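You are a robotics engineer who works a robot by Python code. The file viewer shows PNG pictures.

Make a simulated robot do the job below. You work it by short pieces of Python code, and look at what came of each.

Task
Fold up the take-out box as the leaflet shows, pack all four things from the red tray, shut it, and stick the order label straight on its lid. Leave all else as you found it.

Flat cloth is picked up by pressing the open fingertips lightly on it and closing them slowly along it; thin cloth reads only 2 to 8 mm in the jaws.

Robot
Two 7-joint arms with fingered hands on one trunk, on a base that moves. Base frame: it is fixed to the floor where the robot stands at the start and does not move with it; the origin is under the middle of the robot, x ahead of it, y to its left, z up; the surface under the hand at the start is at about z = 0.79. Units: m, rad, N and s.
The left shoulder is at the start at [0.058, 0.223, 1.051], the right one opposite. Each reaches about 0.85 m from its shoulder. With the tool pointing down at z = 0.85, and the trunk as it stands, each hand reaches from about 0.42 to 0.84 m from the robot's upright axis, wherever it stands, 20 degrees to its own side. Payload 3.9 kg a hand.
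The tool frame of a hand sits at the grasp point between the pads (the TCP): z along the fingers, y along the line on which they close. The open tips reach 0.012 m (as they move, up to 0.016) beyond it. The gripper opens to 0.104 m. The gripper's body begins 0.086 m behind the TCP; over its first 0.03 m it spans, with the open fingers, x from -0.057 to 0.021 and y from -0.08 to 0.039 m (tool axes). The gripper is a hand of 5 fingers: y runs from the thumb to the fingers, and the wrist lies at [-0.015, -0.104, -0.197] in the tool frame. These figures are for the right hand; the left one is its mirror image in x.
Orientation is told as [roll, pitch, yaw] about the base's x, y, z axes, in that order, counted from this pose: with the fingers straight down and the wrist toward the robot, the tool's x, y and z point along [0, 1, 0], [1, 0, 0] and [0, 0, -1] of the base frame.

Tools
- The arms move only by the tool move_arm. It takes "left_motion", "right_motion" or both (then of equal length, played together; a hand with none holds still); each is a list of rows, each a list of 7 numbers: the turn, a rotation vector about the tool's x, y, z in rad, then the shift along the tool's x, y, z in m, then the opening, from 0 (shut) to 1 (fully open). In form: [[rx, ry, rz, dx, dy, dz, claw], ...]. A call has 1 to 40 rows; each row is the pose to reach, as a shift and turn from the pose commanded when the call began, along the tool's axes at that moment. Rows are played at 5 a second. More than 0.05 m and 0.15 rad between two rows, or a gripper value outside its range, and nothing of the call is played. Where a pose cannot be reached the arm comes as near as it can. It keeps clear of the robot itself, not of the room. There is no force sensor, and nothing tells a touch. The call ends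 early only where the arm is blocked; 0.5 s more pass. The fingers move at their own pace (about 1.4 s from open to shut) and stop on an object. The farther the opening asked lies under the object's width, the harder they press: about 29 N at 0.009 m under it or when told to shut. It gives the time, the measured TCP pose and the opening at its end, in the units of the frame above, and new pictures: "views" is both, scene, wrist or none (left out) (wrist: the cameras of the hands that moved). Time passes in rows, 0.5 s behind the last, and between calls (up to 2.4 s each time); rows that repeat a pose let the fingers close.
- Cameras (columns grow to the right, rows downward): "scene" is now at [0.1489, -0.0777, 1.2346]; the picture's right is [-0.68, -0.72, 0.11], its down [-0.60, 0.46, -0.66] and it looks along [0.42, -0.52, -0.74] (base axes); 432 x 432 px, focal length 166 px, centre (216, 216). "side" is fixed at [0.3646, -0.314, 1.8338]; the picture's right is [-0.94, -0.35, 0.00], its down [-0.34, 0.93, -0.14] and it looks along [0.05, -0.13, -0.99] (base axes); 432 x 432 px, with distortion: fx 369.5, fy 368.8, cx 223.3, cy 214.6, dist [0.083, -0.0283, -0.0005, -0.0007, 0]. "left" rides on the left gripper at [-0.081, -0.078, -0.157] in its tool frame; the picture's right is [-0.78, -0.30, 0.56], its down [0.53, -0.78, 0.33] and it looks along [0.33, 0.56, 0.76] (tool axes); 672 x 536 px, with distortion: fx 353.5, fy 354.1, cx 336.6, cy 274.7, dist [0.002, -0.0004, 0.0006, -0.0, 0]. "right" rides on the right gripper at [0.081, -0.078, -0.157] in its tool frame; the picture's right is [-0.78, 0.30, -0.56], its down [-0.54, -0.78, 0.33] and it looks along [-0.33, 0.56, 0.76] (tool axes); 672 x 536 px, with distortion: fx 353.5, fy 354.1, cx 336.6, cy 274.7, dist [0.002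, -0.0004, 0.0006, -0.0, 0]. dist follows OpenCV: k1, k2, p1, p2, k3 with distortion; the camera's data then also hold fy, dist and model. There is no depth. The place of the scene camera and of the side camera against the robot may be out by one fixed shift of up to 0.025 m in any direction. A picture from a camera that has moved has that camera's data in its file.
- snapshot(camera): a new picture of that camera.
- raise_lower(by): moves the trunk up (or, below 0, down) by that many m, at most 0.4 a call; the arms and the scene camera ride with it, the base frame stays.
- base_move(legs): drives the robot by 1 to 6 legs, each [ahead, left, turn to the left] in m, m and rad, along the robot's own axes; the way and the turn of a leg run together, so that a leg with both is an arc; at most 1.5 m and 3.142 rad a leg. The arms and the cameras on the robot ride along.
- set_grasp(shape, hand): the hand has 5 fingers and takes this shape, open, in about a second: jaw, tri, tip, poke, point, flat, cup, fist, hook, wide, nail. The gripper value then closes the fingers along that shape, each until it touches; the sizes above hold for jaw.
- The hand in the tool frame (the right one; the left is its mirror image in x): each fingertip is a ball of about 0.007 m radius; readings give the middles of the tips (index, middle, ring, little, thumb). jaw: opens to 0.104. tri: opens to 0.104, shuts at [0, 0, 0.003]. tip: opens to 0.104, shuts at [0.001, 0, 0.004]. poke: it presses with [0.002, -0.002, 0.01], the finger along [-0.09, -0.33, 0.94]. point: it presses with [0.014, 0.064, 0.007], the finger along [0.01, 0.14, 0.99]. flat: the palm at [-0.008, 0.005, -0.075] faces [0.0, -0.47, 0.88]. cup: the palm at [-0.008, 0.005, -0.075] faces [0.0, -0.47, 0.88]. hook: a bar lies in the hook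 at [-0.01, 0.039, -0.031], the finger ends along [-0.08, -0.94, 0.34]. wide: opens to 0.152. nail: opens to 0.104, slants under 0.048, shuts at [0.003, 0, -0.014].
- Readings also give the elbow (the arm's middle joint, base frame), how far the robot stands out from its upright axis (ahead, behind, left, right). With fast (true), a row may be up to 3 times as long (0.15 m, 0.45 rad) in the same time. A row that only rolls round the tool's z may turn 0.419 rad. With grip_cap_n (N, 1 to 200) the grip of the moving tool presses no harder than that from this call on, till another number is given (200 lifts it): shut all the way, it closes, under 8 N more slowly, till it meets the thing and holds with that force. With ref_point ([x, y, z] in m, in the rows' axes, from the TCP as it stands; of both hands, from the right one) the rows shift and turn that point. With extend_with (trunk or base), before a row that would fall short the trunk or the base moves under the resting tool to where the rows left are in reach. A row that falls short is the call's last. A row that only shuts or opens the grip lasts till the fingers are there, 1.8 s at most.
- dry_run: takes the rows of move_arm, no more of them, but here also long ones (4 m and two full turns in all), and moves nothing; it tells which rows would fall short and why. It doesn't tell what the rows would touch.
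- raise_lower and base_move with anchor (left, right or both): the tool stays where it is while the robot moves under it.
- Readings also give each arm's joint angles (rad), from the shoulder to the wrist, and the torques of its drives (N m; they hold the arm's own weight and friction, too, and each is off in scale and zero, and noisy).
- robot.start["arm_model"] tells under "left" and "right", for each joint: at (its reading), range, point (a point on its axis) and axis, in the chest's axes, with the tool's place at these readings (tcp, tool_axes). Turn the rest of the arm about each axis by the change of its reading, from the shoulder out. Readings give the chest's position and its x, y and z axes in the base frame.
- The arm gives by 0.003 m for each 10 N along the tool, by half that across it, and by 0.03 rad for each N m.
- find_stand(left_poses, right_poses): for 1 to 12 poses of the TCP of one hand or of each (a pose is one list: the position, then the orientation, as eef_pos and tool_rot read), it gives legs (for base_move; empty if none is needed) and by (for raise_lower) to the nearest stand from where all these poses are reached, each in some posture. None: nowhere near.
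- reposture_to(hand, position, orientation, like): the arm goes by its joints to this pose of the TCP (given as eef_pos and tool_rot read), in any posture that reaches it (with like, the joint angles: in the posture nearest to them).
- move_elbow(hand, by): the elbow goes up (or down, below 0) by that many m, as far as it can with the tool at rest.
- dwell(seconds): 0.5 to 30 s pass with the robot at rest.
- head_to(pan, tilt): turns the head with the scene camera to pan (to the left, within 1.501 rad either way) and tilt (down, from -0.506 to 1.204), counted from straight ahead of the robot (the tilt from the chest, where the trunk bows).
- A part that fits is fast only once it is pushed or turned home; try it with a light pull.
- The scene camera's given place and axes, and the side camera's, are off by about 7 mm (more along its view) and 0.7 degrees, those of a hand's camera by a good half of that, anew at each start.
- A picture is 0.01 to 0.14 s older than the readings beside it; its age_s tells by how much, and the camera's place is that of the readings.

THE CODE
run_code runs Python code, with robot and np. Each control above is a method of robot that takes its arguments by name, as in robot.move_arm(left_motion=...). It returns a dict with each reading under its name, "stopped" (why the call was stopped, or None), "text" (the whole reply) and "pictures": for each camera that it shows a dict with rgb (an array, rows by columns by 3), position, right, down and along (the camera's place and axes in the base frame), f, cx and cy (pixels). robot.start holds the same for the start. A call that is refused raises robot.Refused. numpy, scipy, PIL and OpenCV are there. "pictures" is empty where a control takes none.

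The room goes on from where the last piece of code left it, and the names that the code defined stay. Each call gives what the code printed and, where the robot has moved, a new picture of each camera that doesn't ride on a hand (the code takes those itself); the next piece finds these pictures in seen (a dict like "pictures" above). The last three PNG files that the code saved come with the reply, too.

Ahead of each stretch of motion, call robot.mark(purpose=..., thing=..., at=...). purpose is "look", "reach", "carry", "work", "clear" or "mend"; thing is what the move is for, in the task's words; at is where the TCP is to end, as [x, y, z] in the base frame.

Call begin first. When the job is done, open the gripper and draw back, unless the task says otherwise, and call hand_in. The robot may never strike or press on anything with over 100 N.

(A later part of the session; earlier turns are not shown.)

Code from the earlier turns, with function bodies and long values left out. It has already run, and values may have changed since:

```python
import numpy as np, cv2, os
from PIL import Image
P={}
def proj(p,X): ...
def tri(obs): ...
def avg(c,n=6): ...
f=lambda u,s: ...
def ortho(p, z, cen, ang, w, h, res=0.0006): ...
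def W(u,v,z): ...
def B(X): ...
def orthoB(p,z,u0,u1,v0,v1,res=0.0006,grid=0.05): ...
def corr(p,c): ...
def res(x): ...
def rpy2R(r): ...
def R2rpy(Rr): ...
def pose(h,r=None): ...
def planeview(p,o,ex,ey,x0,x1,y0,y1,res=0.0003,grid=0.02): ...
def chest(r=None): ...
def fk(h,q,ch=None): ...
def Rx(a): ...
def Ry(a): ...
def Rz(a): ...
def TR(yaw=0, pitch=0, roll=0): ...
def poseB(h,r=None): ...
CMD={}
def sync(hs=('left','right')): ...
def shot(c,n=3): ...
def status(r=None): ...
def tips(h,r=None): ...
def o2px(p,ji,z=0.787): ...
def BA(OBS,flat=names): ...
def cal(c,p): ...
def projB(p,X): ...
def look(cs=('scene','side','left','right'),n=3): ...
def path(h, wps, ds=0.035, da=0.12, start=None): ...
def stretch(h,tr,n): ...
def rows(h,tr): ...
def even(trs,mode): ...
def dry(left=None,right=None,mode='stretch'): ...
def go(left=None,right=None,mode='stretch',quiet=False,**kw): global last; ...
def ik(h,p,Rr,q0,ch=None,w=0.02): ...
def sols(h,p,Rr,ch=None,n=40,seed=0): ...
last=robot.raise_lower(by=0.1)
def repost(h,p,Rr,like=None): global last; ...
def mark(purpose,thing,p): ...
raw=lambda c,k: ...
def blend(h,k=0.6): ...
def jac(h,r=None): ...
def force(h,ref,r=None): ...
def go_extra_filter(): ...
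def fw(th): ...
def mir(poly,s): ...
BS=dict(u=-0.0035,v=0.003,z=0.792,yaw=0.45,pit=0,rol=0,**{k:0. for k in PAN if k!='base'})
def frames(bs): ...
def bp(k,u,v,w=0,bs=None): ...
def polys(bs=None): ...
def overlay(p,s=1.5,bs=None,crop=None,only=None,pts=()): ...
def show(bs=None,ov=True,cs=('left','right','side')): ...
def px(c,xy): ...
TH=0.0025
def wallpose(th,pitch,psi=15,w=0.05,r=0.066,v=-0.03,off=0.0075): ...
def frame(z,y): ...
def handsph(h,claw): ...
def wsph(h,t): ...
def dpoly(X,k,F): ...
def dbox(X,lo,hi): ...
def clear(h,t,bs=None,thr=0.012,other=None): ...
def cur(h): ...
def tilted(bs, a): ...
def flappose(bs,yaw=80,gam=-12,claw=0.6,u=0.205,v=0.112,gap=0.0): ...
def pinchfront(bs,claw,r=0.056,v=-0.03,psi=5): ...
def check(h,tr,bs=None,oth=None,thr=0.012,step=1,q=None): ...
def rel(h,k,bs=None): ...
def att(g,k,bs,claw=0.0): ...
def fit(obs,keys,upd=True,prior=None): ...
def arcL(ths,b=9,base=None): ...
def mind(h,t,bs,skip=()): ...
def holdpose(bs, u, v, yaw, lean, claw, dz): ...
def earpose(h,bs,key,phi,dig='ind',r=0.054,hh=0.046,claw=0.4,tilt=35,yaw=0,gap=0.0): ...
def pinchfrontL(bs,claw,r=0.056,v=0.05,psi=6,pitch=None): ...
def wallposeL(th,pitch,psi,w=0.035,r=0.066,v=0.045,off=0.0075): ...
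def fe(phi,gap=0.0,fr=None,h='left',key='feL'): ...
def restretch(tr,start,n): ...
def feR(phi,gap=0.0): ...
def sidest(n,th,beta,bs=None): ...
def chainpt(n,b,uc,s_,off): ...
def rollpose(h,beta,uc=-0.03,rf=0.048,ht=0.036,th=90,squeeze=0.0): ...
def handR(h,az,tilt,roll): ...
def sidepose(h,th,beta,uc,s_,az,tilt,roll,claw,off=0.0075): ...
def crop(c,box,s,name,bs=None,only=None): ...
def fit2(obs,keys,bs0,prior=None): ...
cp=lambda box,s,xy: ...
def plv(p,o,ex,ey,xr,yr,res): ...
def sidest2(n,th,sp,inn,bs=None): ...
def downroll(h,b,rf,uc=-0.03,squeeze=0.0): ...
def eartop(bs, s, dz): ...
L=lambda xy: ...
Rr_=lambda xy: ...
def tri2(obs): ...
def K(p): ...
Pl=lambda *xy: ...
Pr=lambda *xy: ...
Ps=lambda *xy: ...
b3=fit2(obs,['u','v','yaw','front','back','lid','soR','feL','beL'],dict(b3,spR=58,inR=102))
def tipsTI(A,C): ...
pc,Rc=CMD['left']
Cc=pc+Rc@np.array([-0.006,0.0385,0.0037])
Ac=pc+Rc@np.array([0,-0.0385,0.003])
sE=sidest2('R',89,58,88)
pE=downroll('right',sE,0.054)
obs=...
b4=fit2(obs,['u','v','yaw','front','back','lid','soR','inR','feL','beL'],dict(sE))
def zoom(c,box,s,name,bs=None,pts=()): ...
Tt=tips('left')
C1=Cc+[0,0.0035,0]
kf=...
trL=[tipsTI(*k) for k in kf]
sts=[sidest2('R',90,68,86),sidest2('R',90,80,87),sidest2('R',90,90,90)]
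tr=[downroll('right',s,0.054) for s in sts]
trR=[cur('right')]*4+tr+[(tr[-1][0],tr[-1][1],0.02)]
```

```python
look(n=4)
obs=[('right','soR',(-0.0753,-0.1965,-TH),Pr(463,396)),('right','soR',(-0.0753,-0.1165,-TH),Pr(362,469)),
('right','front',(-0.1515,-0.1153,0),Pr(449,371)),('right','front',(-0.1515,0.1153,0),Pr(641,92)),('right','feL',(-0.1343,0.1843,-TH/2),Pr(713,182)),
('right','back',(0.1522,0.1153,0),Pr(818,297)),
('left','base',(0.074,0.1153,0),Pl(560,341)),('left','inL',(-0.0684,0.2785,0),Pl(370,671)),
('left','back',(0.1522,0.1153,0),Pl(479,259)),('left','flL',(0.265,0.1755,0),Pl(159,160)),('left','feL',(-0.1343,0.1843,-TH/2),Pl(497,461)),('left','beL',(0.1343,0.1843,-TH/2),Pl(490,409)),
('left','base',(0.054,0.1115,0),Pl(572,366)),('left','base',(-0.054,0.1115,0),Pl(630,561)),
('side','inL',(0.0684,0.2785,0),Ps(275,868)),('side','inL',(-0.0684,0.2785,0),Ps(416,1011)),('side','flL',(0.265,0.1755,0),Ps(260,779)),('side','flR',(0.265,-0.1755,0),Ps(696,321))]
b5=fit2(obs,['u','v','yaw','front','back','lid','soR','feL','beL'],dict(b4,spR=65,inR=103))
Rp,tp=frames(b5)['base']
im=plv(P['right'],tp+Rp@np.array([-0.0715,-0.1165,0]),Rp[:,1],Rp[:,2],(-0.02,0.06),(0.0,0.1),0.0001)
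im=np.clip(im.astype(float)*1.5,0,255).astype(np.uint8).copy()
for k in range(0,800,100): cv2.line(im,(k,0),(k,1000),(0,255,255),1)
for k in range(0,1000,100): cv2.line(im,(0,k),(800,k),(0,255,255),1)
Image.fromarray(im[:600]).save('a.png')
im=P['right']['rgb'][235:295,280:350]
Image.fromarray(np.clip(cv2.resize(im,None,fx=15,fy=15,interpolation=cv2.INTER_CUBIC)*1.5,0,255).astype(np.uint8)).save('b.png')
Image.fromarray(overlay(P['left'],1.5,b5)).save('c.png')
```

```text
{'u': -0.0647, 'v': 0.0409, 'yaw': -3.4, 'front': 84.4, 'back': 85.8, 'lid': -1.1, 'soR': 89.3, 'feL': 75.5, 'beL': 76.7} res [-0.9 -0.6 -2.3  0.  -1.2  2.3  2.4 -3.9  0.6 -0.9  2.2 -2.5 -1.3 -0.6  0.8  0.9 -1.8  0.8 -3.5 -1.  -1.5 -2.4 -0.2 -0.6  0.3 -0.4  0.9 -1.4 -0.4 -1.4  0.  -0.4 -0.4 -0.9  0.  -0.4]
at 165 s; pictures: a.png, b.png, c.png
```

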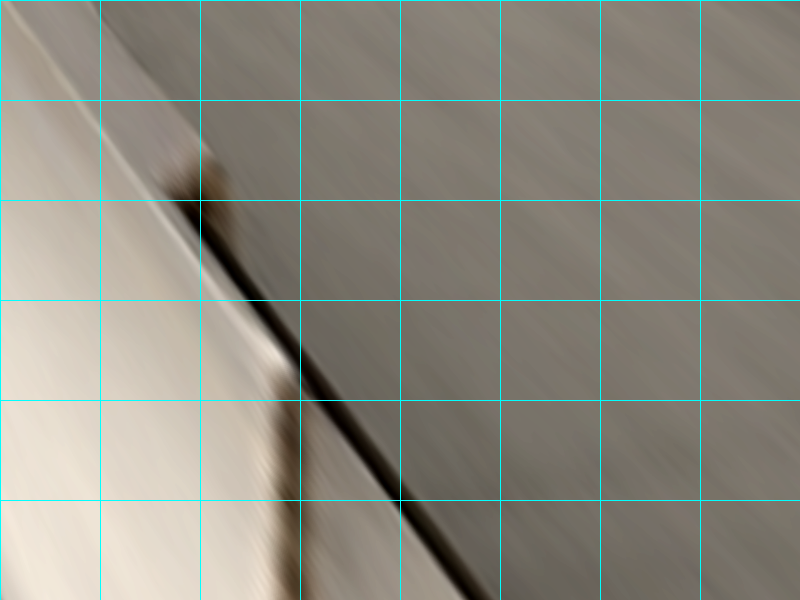

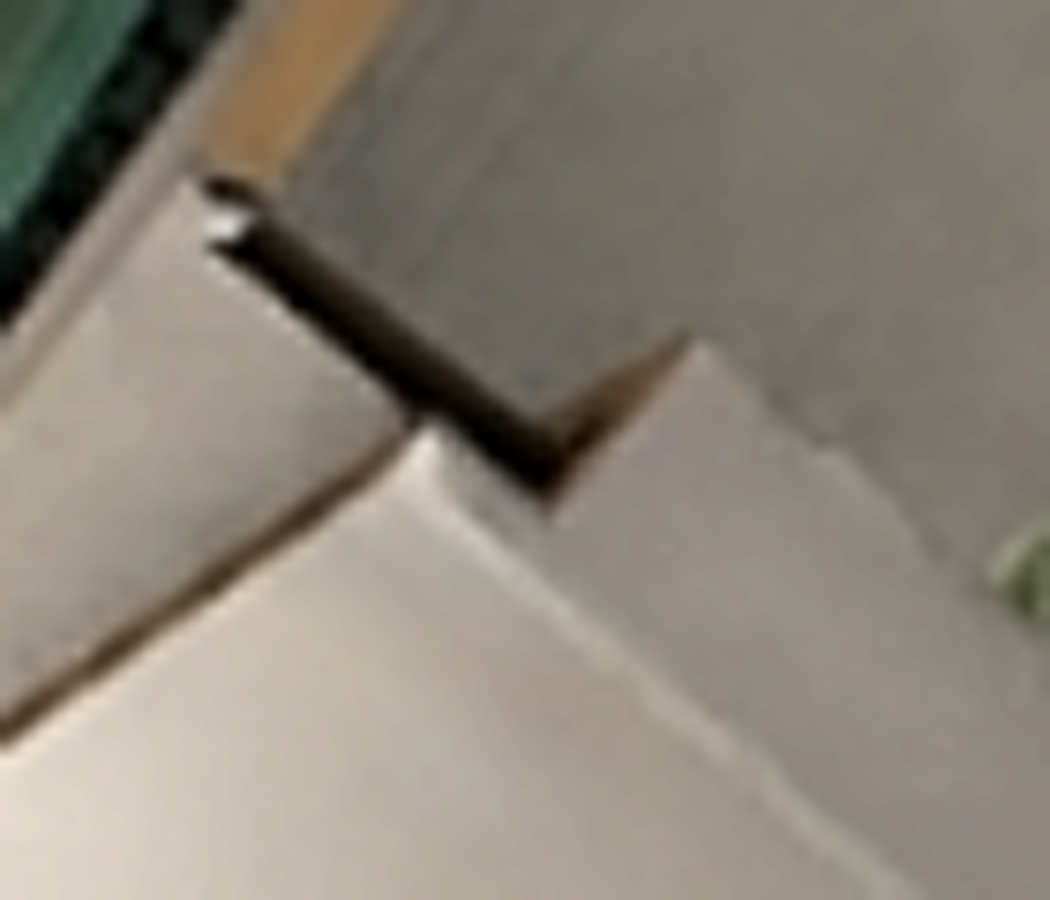

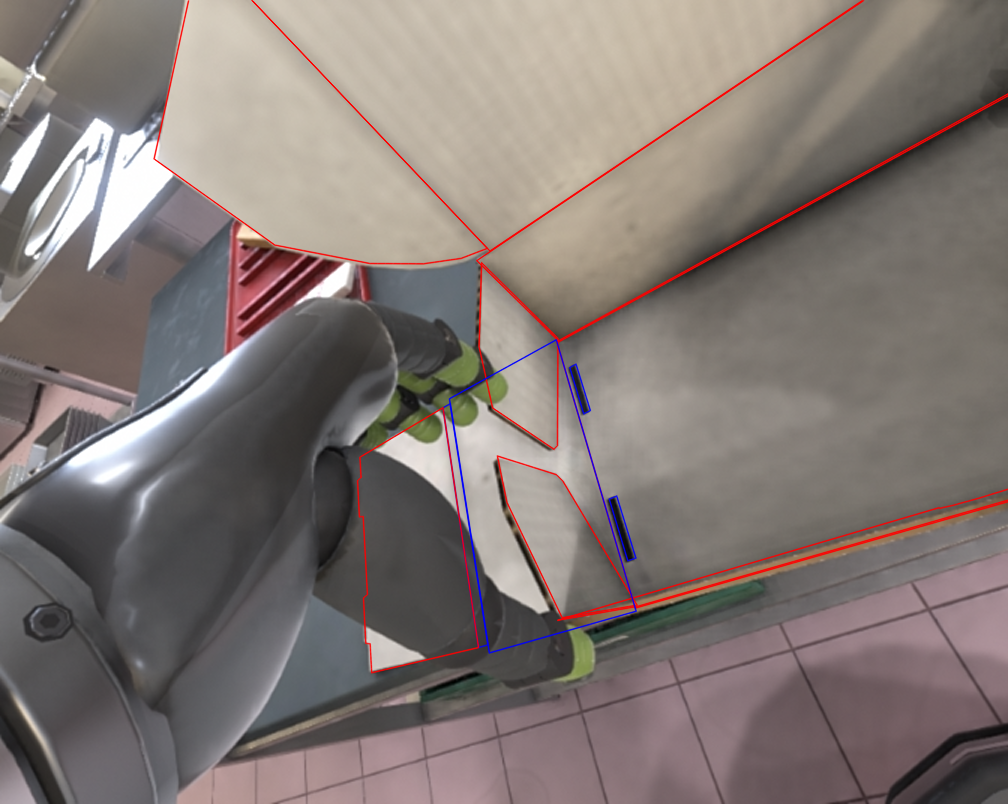

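```python
BS.update(b5); BS.update(spR=80,inR=92)
p0,R0_=CMD['left']
pv=(np.array([-0.075,0.085,0.892]),TR(-40),0.6)
trL=path('left',[(p0+[-0.002,0,0.016],None,None,1),(np.array([-0.09,0.135,0.895]),TR(-12),0.75),pv])
check('left',trL,BS,cur('right'),0.01)
mark('look','take-out box right inner wall',pv[0])
go(trL)
look(n=4); show(BS,ov=False)
```

```text
q end [ 1.48  0.7  -1.61  1.93  1.03 -0.95  0.68]
t 167.8 stopped None
left pos [-0.0772  0.0835  0.8908] err [-2.2 -1.5 -1.2] rot err [-0.2 -0.   0.1] w 0.0573 elbow [-0.26  0.44  1.12] 
    q [1.496, 0.714, -1.616, 1.951, 1.033, -0.949, 0.691] tau [14.52, 0.29, 7.04, 2.01, -0.72, 0.58, -0.07]
right pos [-0.1012 -0.0683  0.8217] err [0.5 0.7 0.4] rot err [-0.1 -0.1 -0.3] w 0.0139 elbow [-0.24 -0.36  1.2 ] 
    q [1.833, 0.546, -2.321, 1.634, -0.588, 0.541, 1.841] tau [16.35, -0.58, 4.87, -0.37, 0.29, -0.05, 0.02]
at 168 s; pictures: scene, side, a.png, b.png, c.png
```

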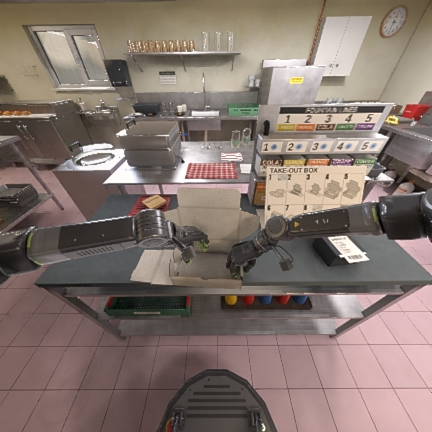

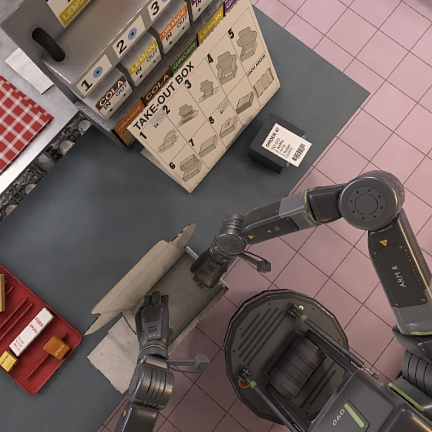

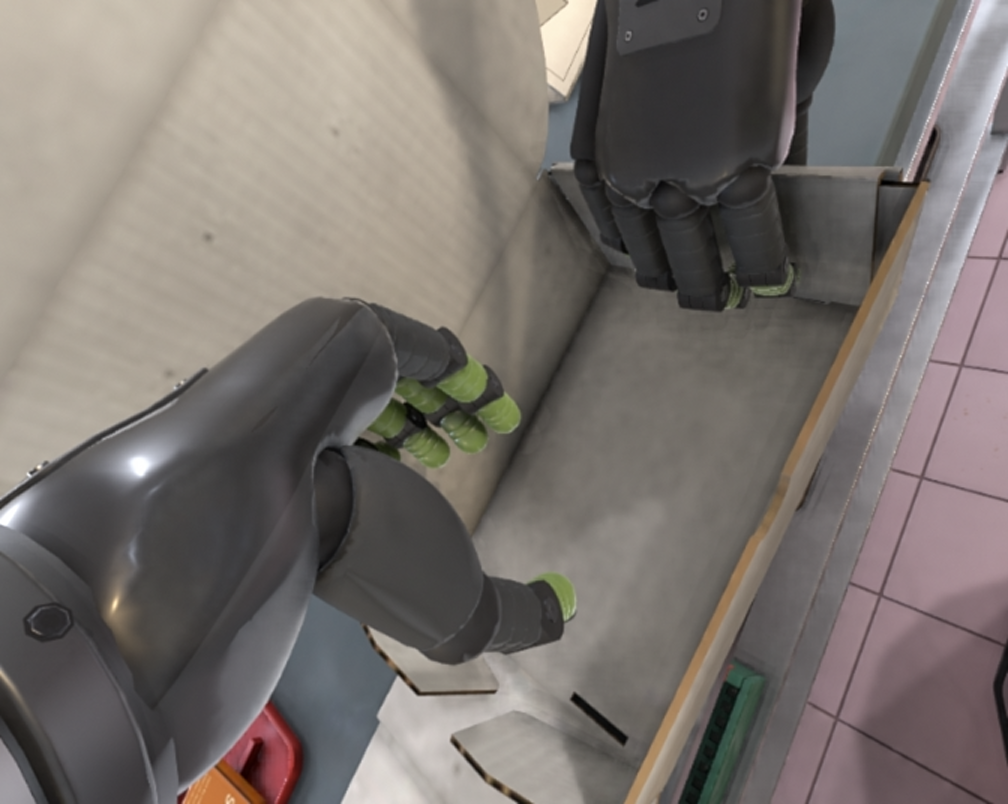

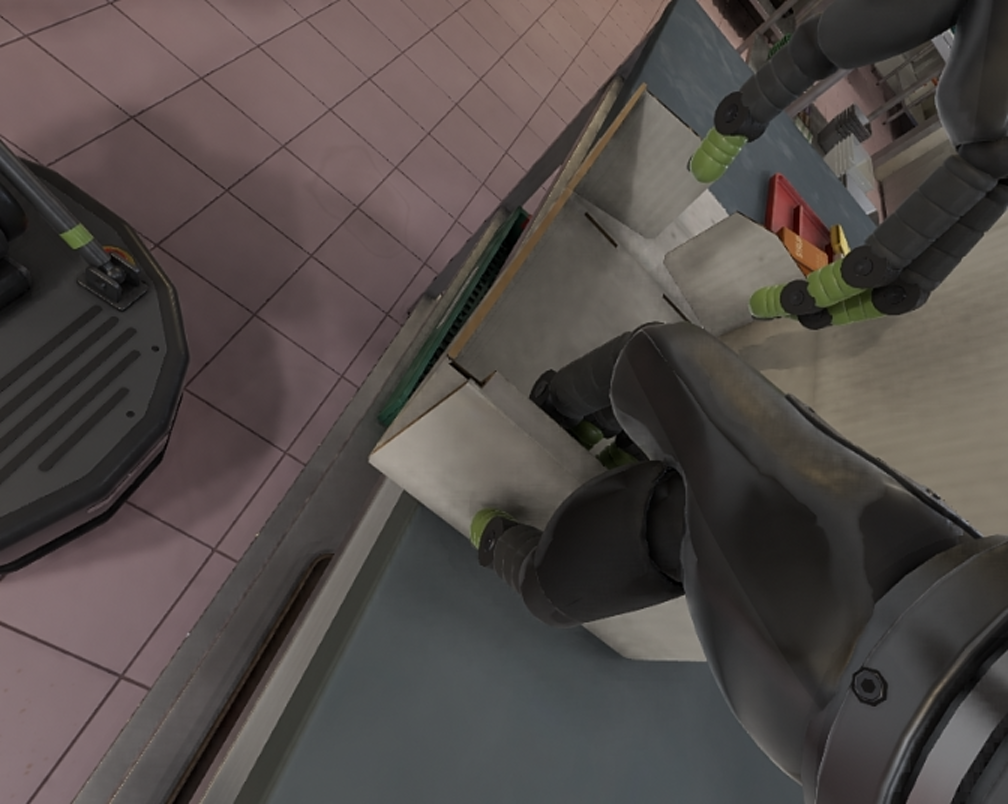

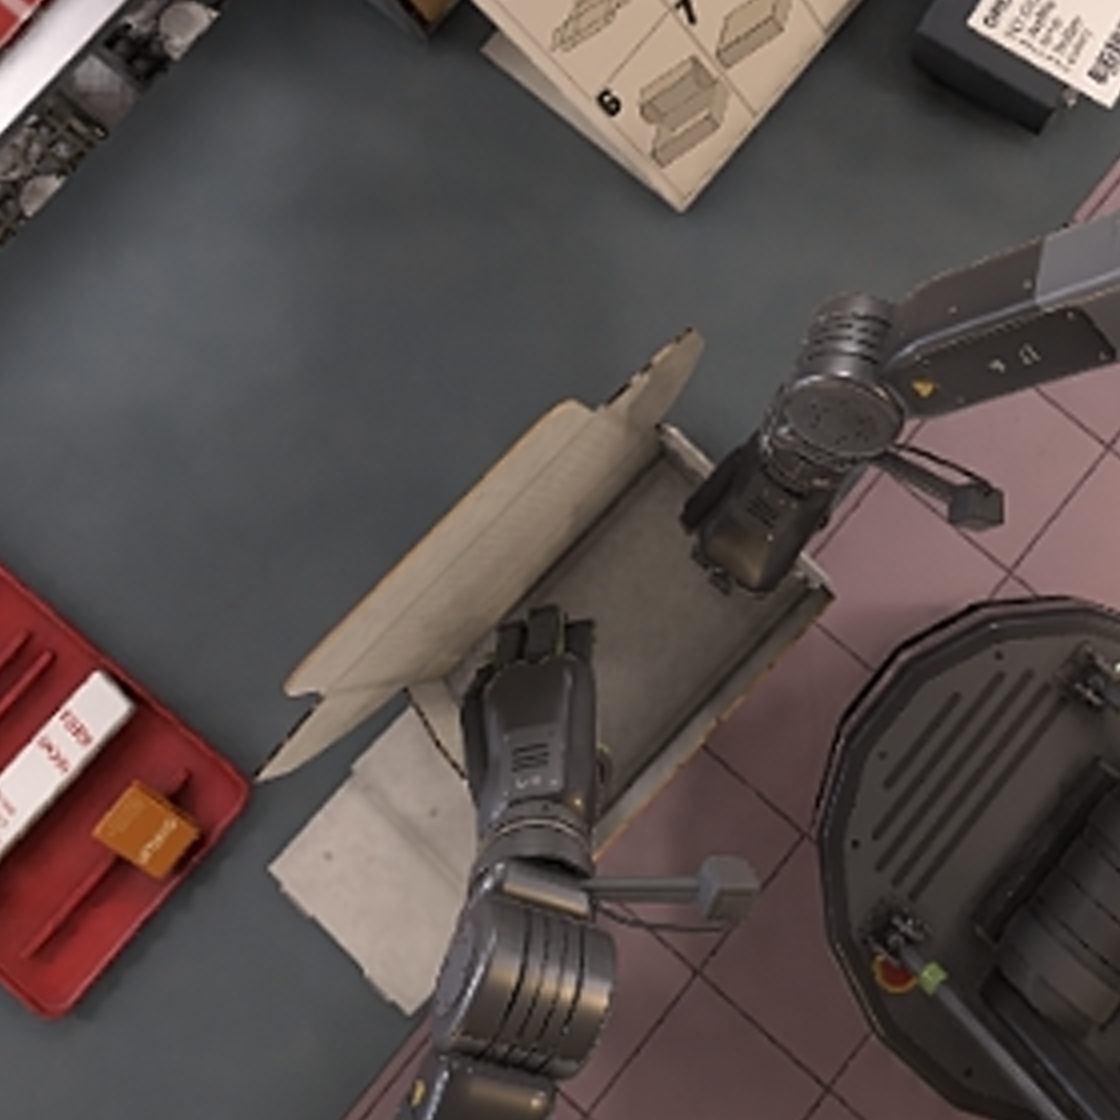

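```python
print(np.round(tips('right'),4),last['right_fingertips'])
look(('left','right'),n=6)
obs=[('right','soR',(-0.0753,-0.1965,-TH),Pr(469,381)),('right','soR',(-0.0753,-0.1165,-TH),Pr(368,459)),
('right','front',(-0.1515,-0.1153,0),Pr(456,357)),('right','front',(-0.1515,0.1153,0),Pr(646,87)),
('left','base',(0.074,-0.1153,0),Pl(609,264)),('left','front',(-0.1515,-0.1153,0),Pl(919,183)),('left','back',(0.1522,-0.1153,0),Pl(543,171)),
('left','base',(0.054,0.1115,0),Pl(573,695)),('left','base',(0.024,0.1115,0),Pl(626,741)),
('side','inL',(0.0684,0.2785,0),Ps(269,869)),('side','inL',(-0.0684,0.2785,0),Ps(410,1015)),('side','flL',(0.265,0.1755,0),Ps(254,780)),('side','flR',(0.265,-0.1755,0),Ps(691,328))]
b6=fit2(obs,['u','v','yaw','front','back','soR'],dict(BS,spR=88,inR=90))
zoom('left',(350,95,630,225),4,'a.png')
zoom('left',(350,95,630,225),4,'b.png',b6)
zoom('left',(510,100,630,220),8,'c.png')
```

```text
[[-0.1086 -0.0531  0.8179]
 [-0.0923 -0.0537  0.8185]
 [-0.075  -0.0545  0.8219]
 [-0.0589 -0.0524  0.8333]
 [-0.1015 -0.0758  0.8215]] [[0.0064, 0.0156, 0.0038], [-0.0098, 0.014, 0.0032], [-0.027, 0.0121, -0.0002], [-0.0432, 0.0132, -0.0116], [0.0008, -0.0075, 0.0002]]
{'u': -0.092, 'v': 0.0532, 'yaw': 4.6, 'front': 95.5, 'back': 80.6, 'soR': 90.6} res [-23.1 -11.5 -21.2  -4.6   3.   15.7 -25.3 -29.    4.4  11.1 -11.1  -8.   -5.9  20.2 -42.1 -14.7 -45.8 -24.8  13.7  21.4  19.4  16.4   4.9  18.5 -10.4   2.7]
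at 168 s; pictures: a.png, b.png, c.png
```

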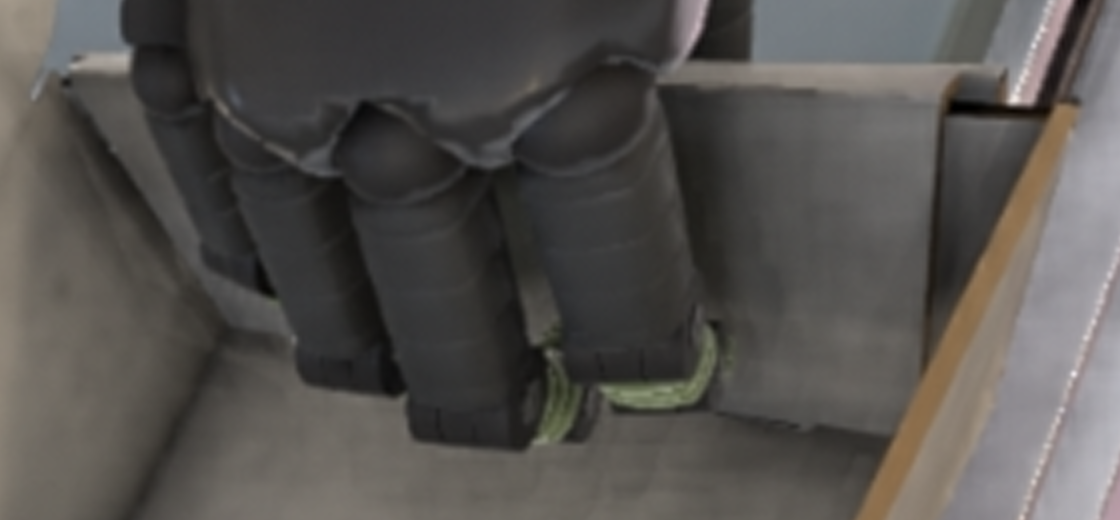

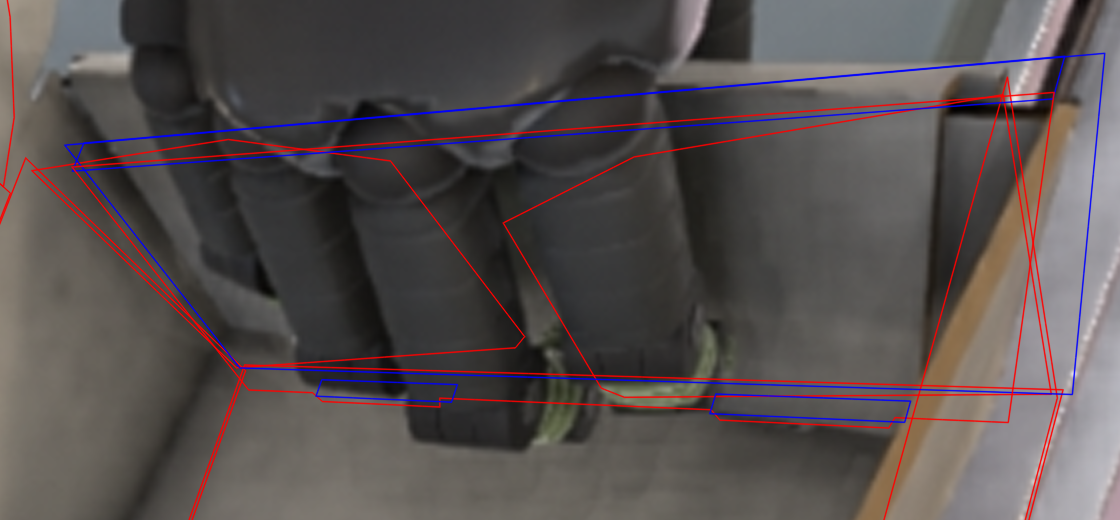

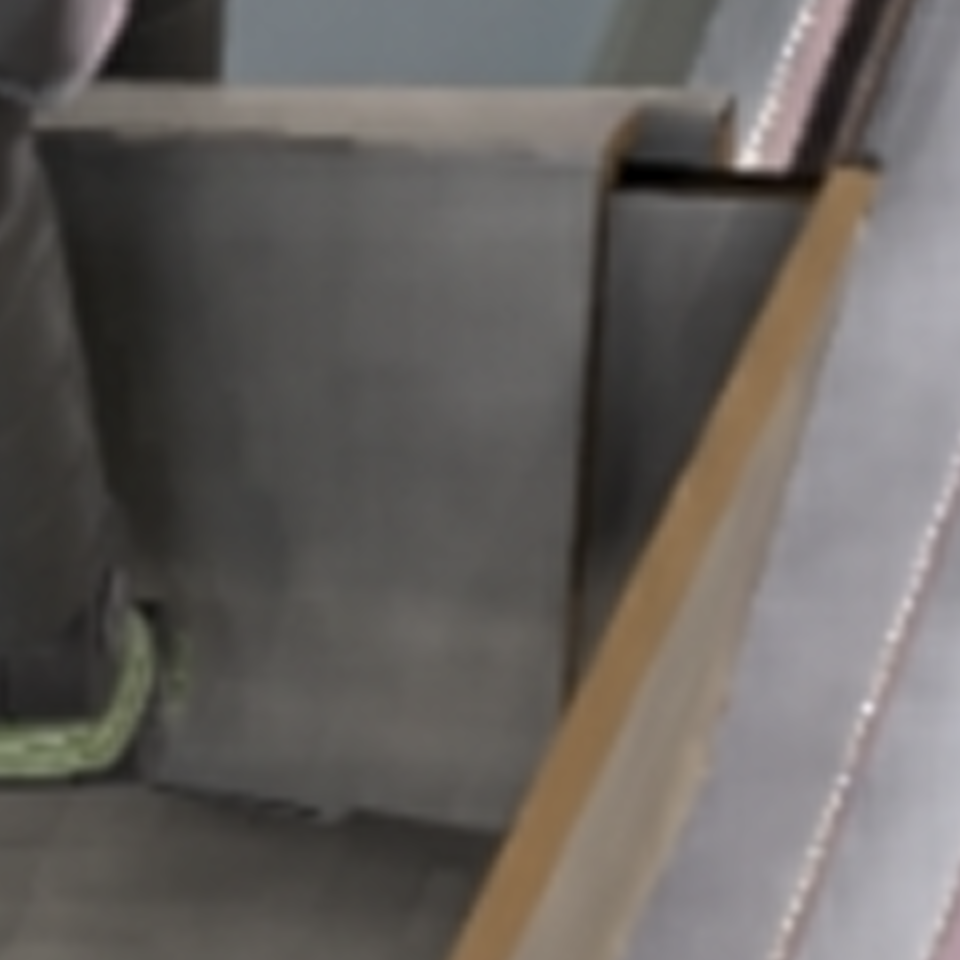

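```python
obs[7]=('left','base',(-0.024,0.1115,0),Pl(573,695)); obs[8]=('left','base',(-0.054,0.1115,0),Pl(626,741))
cq=lambda *xy:cp((510,100),8,xy)
obs+=[('left','soR',(-0.0753,-0.1965,0),cq(722,103)),('left','inR',(-0.0715,-0.2025,-TH),cq(603,160))]
b6=fit2(obs,['u','v','yaw','front','back','soR','spR'],dict(BS,spR=88,inR=90))
b6['inR']=270-b6['soR']-b6['spR']
zoom('left',(350,95,630,225),4,'a.png',b6)
zoom('left',(510,160,600,220),12,'b.png',b6)
im=P['left']['rgb'][160:220,510:600]
Image.fromarray(np.clip((cv2.resize(im,None,fx=12,fy=12,interpolation=cv2.INTER_CUBIC).astype(float)-50)*3.5,0,255).astype(np.uint8)).save('c.png')
```

```text
{'u': -0.065, 'v': 0.0473, 'yaw': -3.6, 'front': 84.2, 'back': 85.9, 'soR': 88.6, 'spR': 65.7} res [-1.7  0.1 -2.3 -1.5 -2.   0.9  0.6 -3.4  1.6 -5.8 -1.9 -0.4 -0.5 -0.7 -1.5  2.  -1.4  1.6 -0.7  0.  -0.4  0.5 -0.8  1.   0.   0.2 -1.7 -0.1 -1.7 -0.3]
at 168 s; pictures: a.png, b.png, c.png
```

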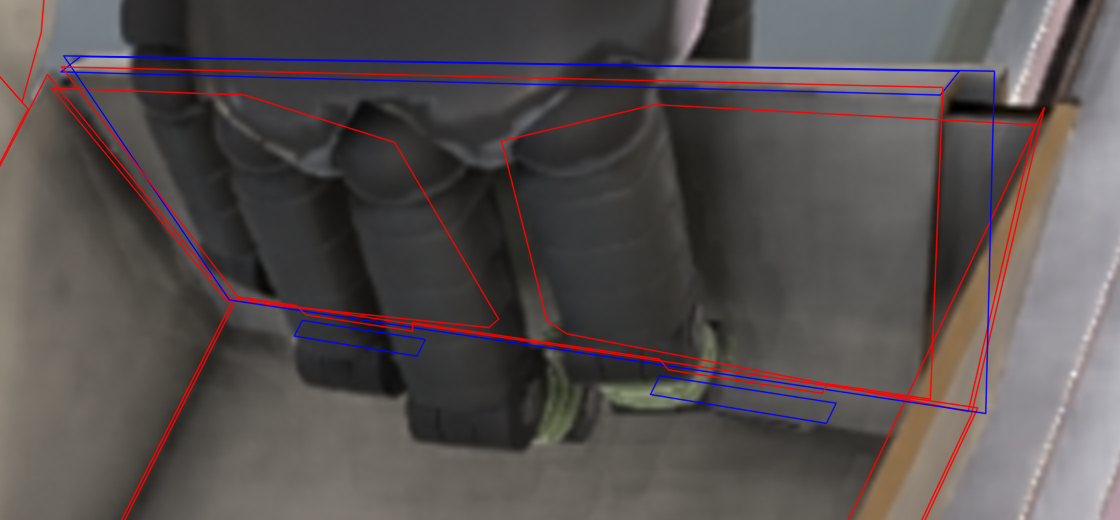

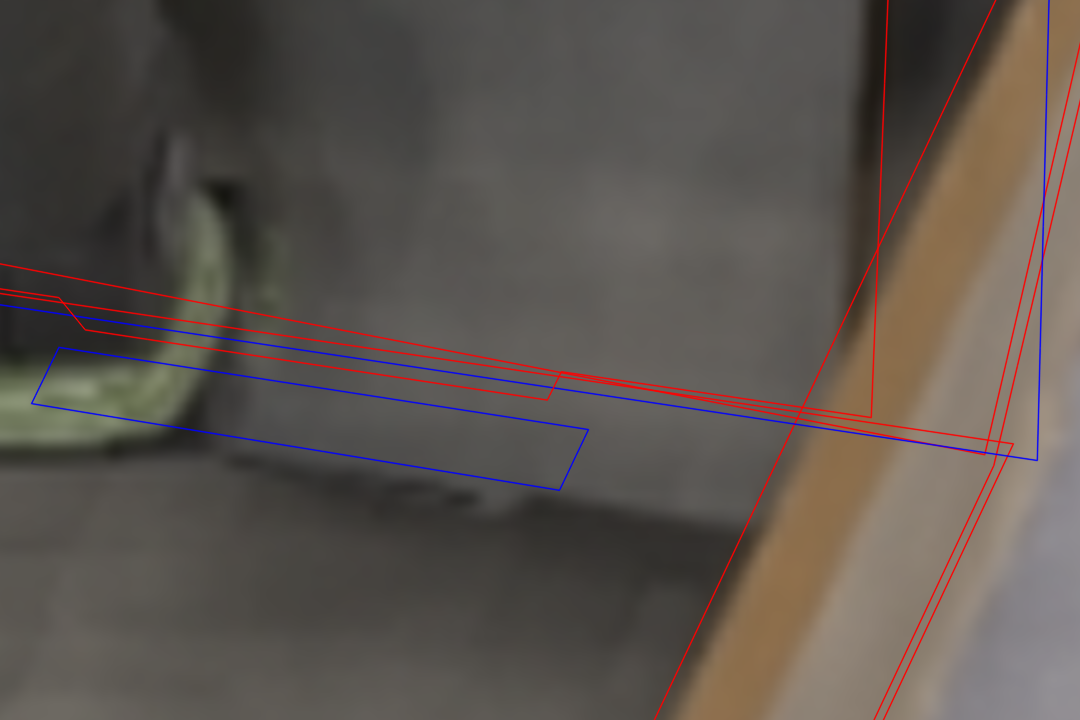

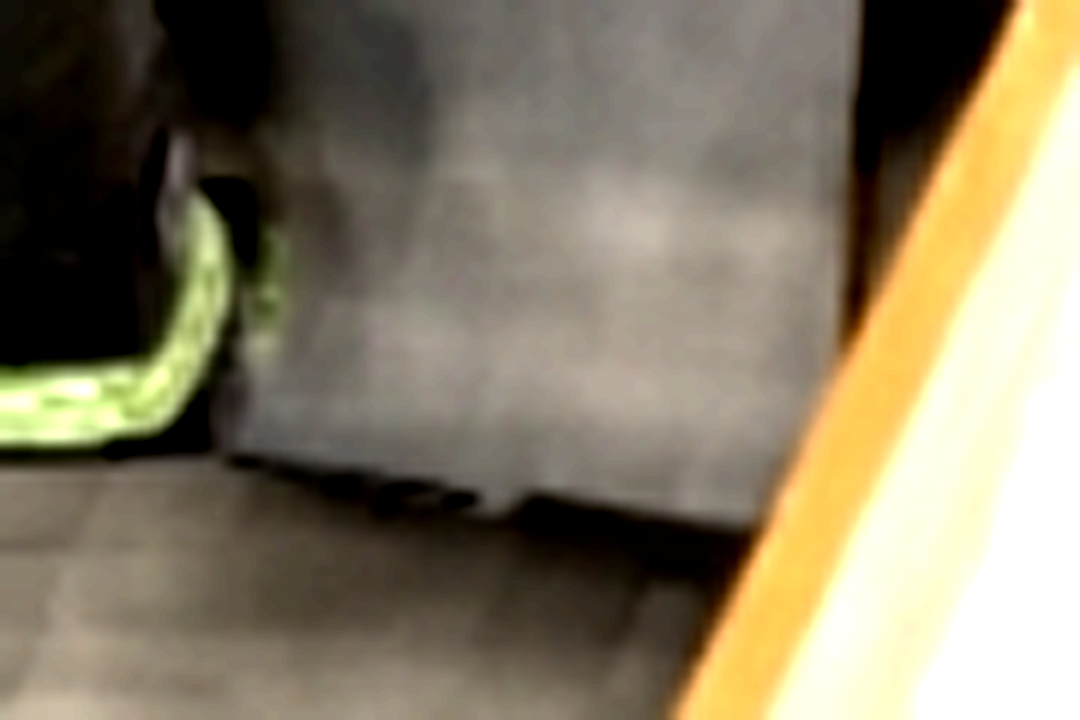

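```python
BS.update(b6)
P_before=dict(P)
p0,Rr0=CMD['right']
tr=[(p0+[0,0.002,0],Rr0,0.15),(p0+[0,0.003,0],Rr0,0.3),(p0+[0,0.003,0],Rr0,0.32)]
mark('clear','take-out box right side wall',tr[-1][0])
go(right=tr)
print(np.round(tips('right'),4))
look(n=1); look(n=4); show(BS,ov=False)
zoom('left',(350,95,630,225),4,'c.png')
```

```text
t 169.4 stopped None
left pos [-0.0772  0.0839  0.891 ] err [-2.2 -1.1 -1. ] rot err [-0.2 -0.   0.2] w 0.0624 elbow [-0.26  0.44  1.12] 
    q [1.496, 0.716, -1.616, 1.951, 1.031, -0.949, 0.695] tau [14.56, -0.27, 6.9, 1.72, -0.61, 0.53, -0.11]
right pos [-0.1018 -0.0661  0.8212] err [-0.  -0.1 -0.1] rot err [-0.1 -0.1 -0.1] w 0.0379 elbow [-0.23 -0.36  1.2 ] 
    q [1.833, 0.538, -2.321, 1.632, -0.588, 0.538, 1.845] tau [16.27, -0.18, 4.98, -0.9, 0.3, -0.13, 0.01]
[[-0.1088 -0.0383  0.8169]
 [-0.0926 -0.0402  0.8175]
 [-0.0768 -0.0399  0.8207]
 [-0.0606 -0.0373  0.8335]
 [-0.0999 -0.0912  0.8189]]
at 170 s; pictures: scene, side, a.png, b.png, c.png
```

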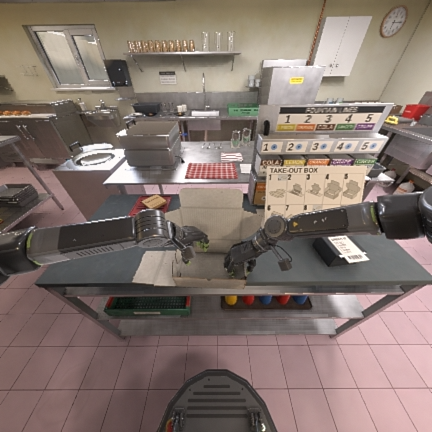

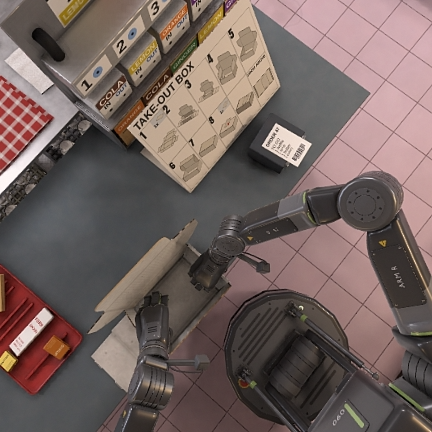

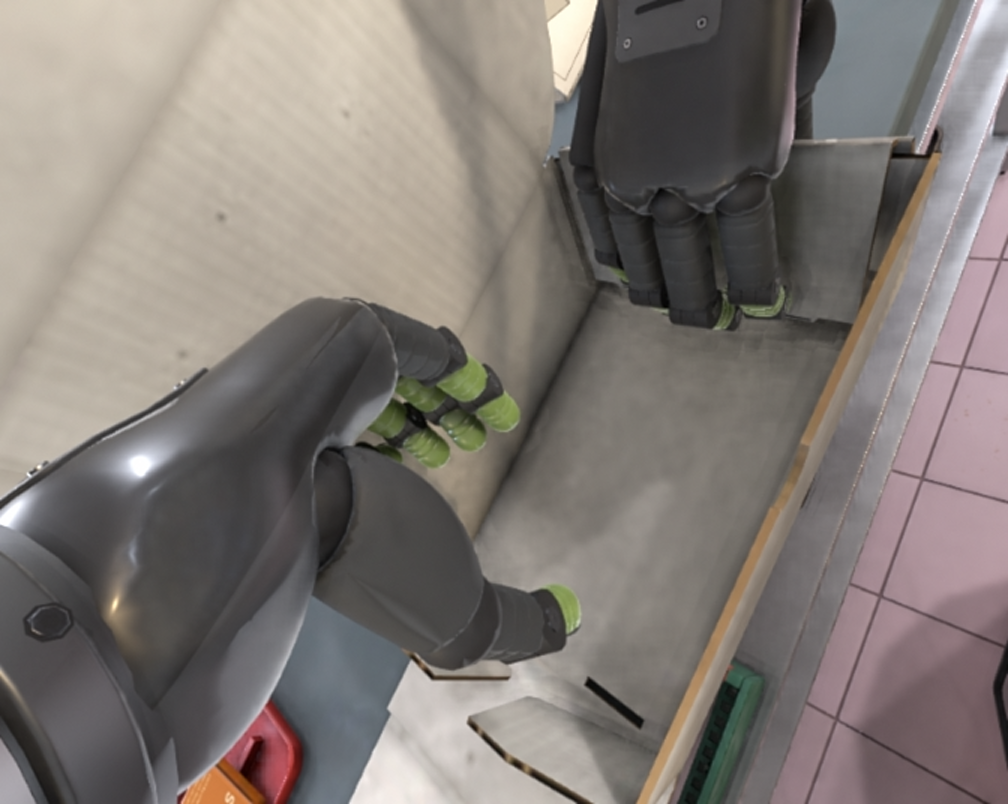

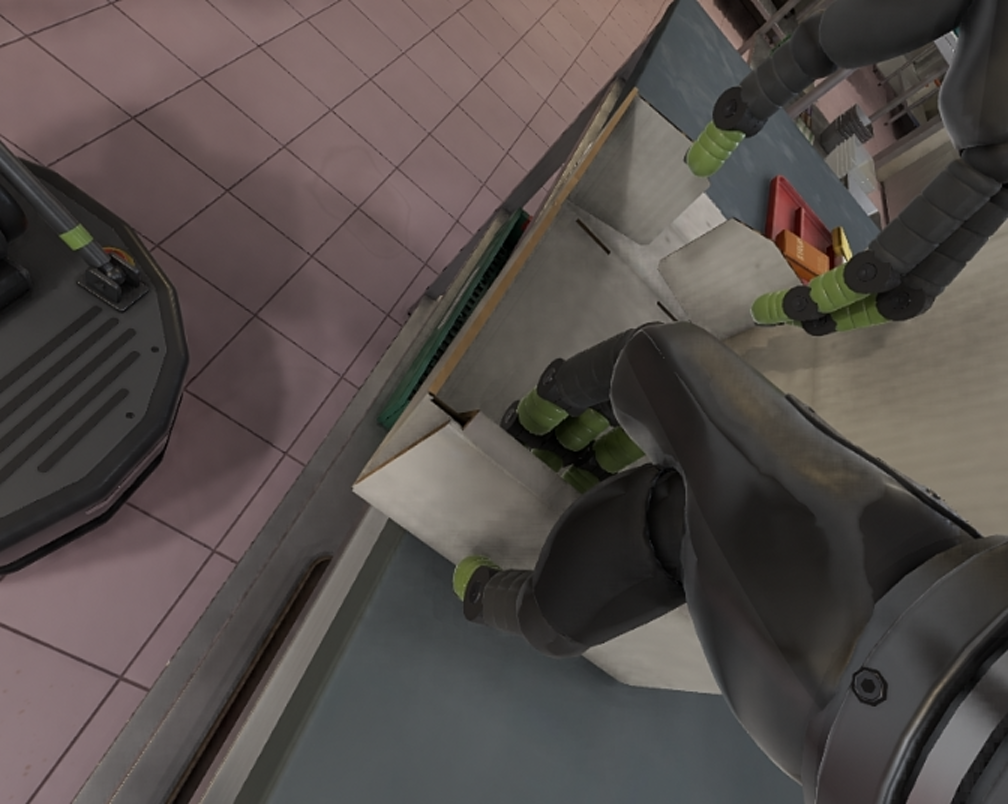

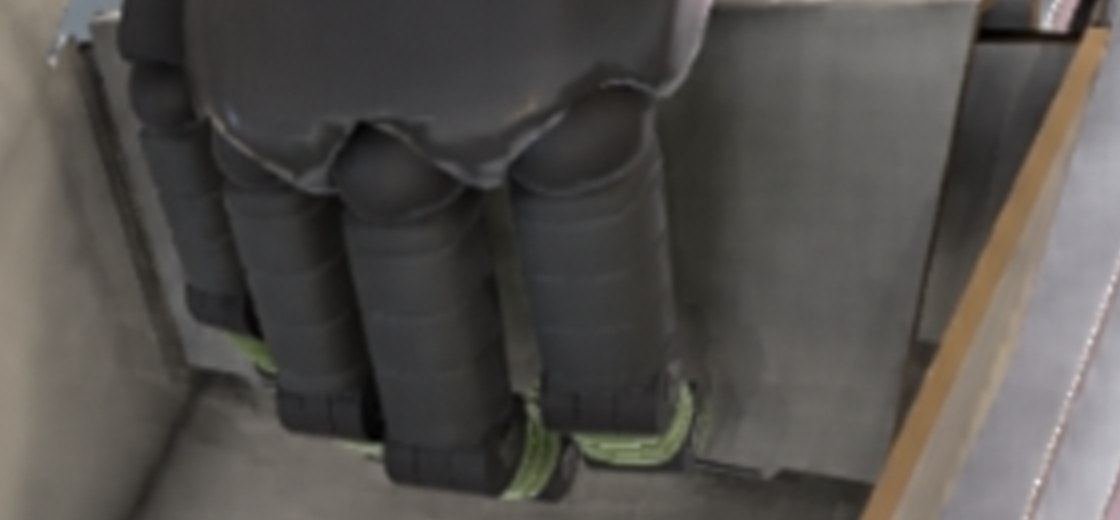

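```python
def zz(p,box,s,name,g=1.4,o=0):
    im=p['rgb'][box[1]:box[3],box[0]:box[2]]
    Image.fromarray(np.clip((cv2.resize(im,None,fx=s,fy=s,interpolation=cv2.INTER_CUBIC).astype(float)-o)*g,0,255).astype(np.uint8)).save(name)
zz(P_before['left'],(570,100,630,140),16,'a.png',1.5)
zz(P_before['right'],(290,225,350,275),16,'b.png',1.5)
zz(P['left'],(575,80,635,120),16,'c.png',1.5)
```

```text
at 170 s; pictures: a.png, b.png, c.png
```

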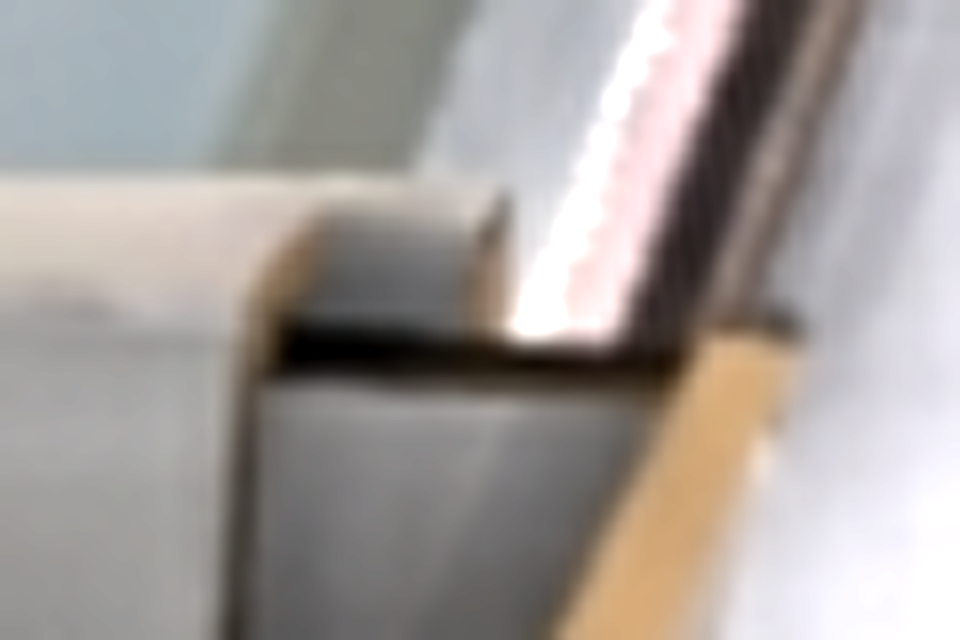

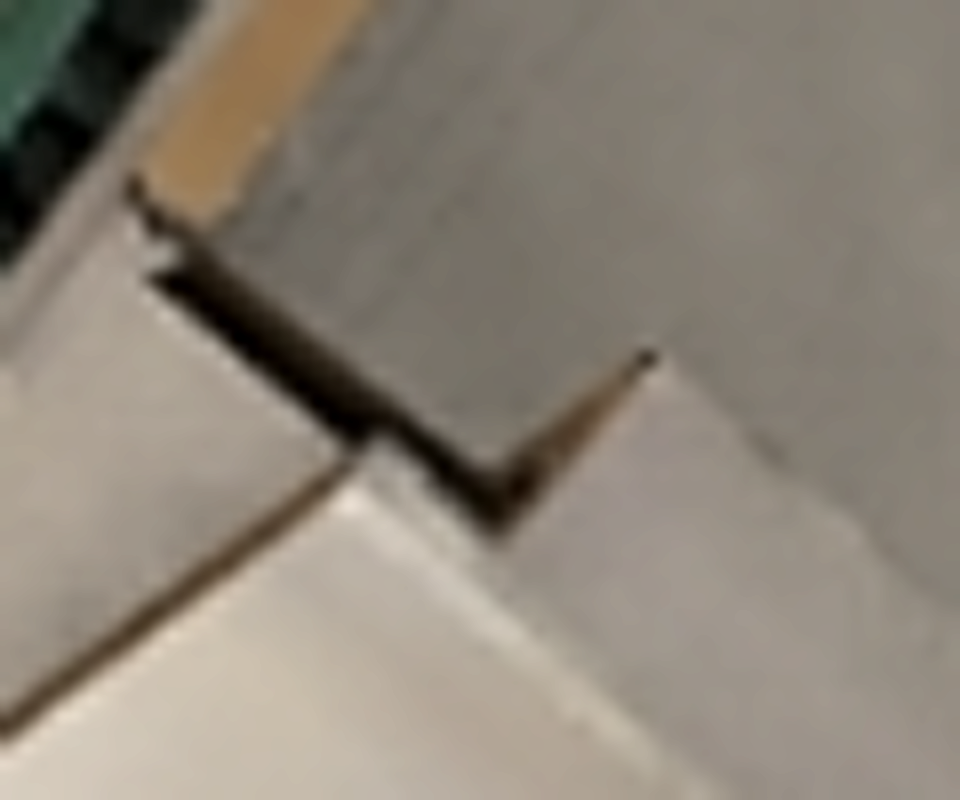

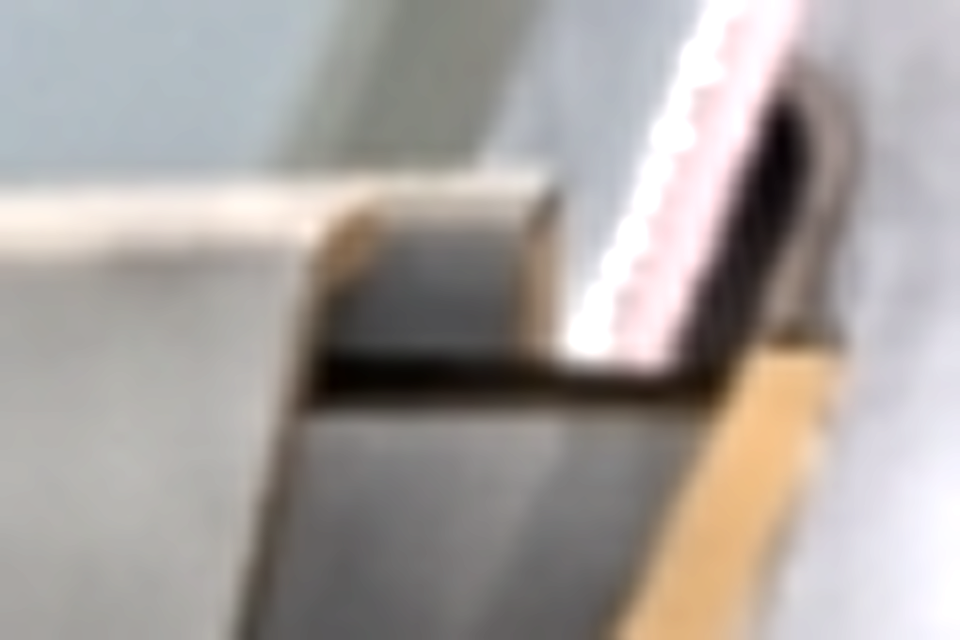

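```python
look(n=3)
obs=[('right','soR',(-0.0753,-0.1965,-TH),Pr(450,423)),('right','soR',(-0.0753,-0.1165,-TH),Pr(352,490)),
('right','front',(-0.1515,-0.1153,0),Pr(436,394)),('right','front',(-0.1515,0.1153,0),Pr(639,91)),
('left','front',(-0.1515,-0.1153,0),Pl(933,154)),('left','back',(0.1522,-0.1153,0),Pl(546,162)),('left','inR',(0.0684,-0.2785,-TH),Pl(596,279)),
('left','base',(-0.024,0.1115,0),Pl(588,680)),('left','base',(-0.054,0.1115,0),Pl(642,724)),('left','soR',(-0.0753,-0.1965,0),cp((575,80),16,(545,205))),
('left','feL',(-0.1343,0.1843,-TH/2),Pl(469,721)),('right','feL',(-0.1343,0.1843,-TH/2),Pr(710,184)),('left','beL',(0.1343,0.1843,-TH/2),Pl(433,678)),
('side','inL',(0.0684,0.2785,0),(np.array([91.2,357.5])))]
b7=fit2(obs[:-1],['u','v','yaw','front','back','soR','inR','feL','beL'],dict(BS,spR=50,inR=110))
show(b7)
```

```text
{'u': -0.0674, 'v': 0.0377, 'yaw': -2.4, 'front': 83.9, 'back': 84.8, 'soR': 88.3, 'inR': 109.8, 'feL': 77.3, 'beL': 78.6} res [ 0.2 -0.4 -1.2 -2.1 -0.2  0.8  0.2 -3.9 -1.2 -1.5  1.3 -4.  -1.4 -1.4 -0.6  1.8  0.3  1.4 -1.3 -0.7 -1.1 -0.7  1.2 -1.2 -0.7 -0.5]
at 170 s; pictures: a.png, b.png, c.png
```

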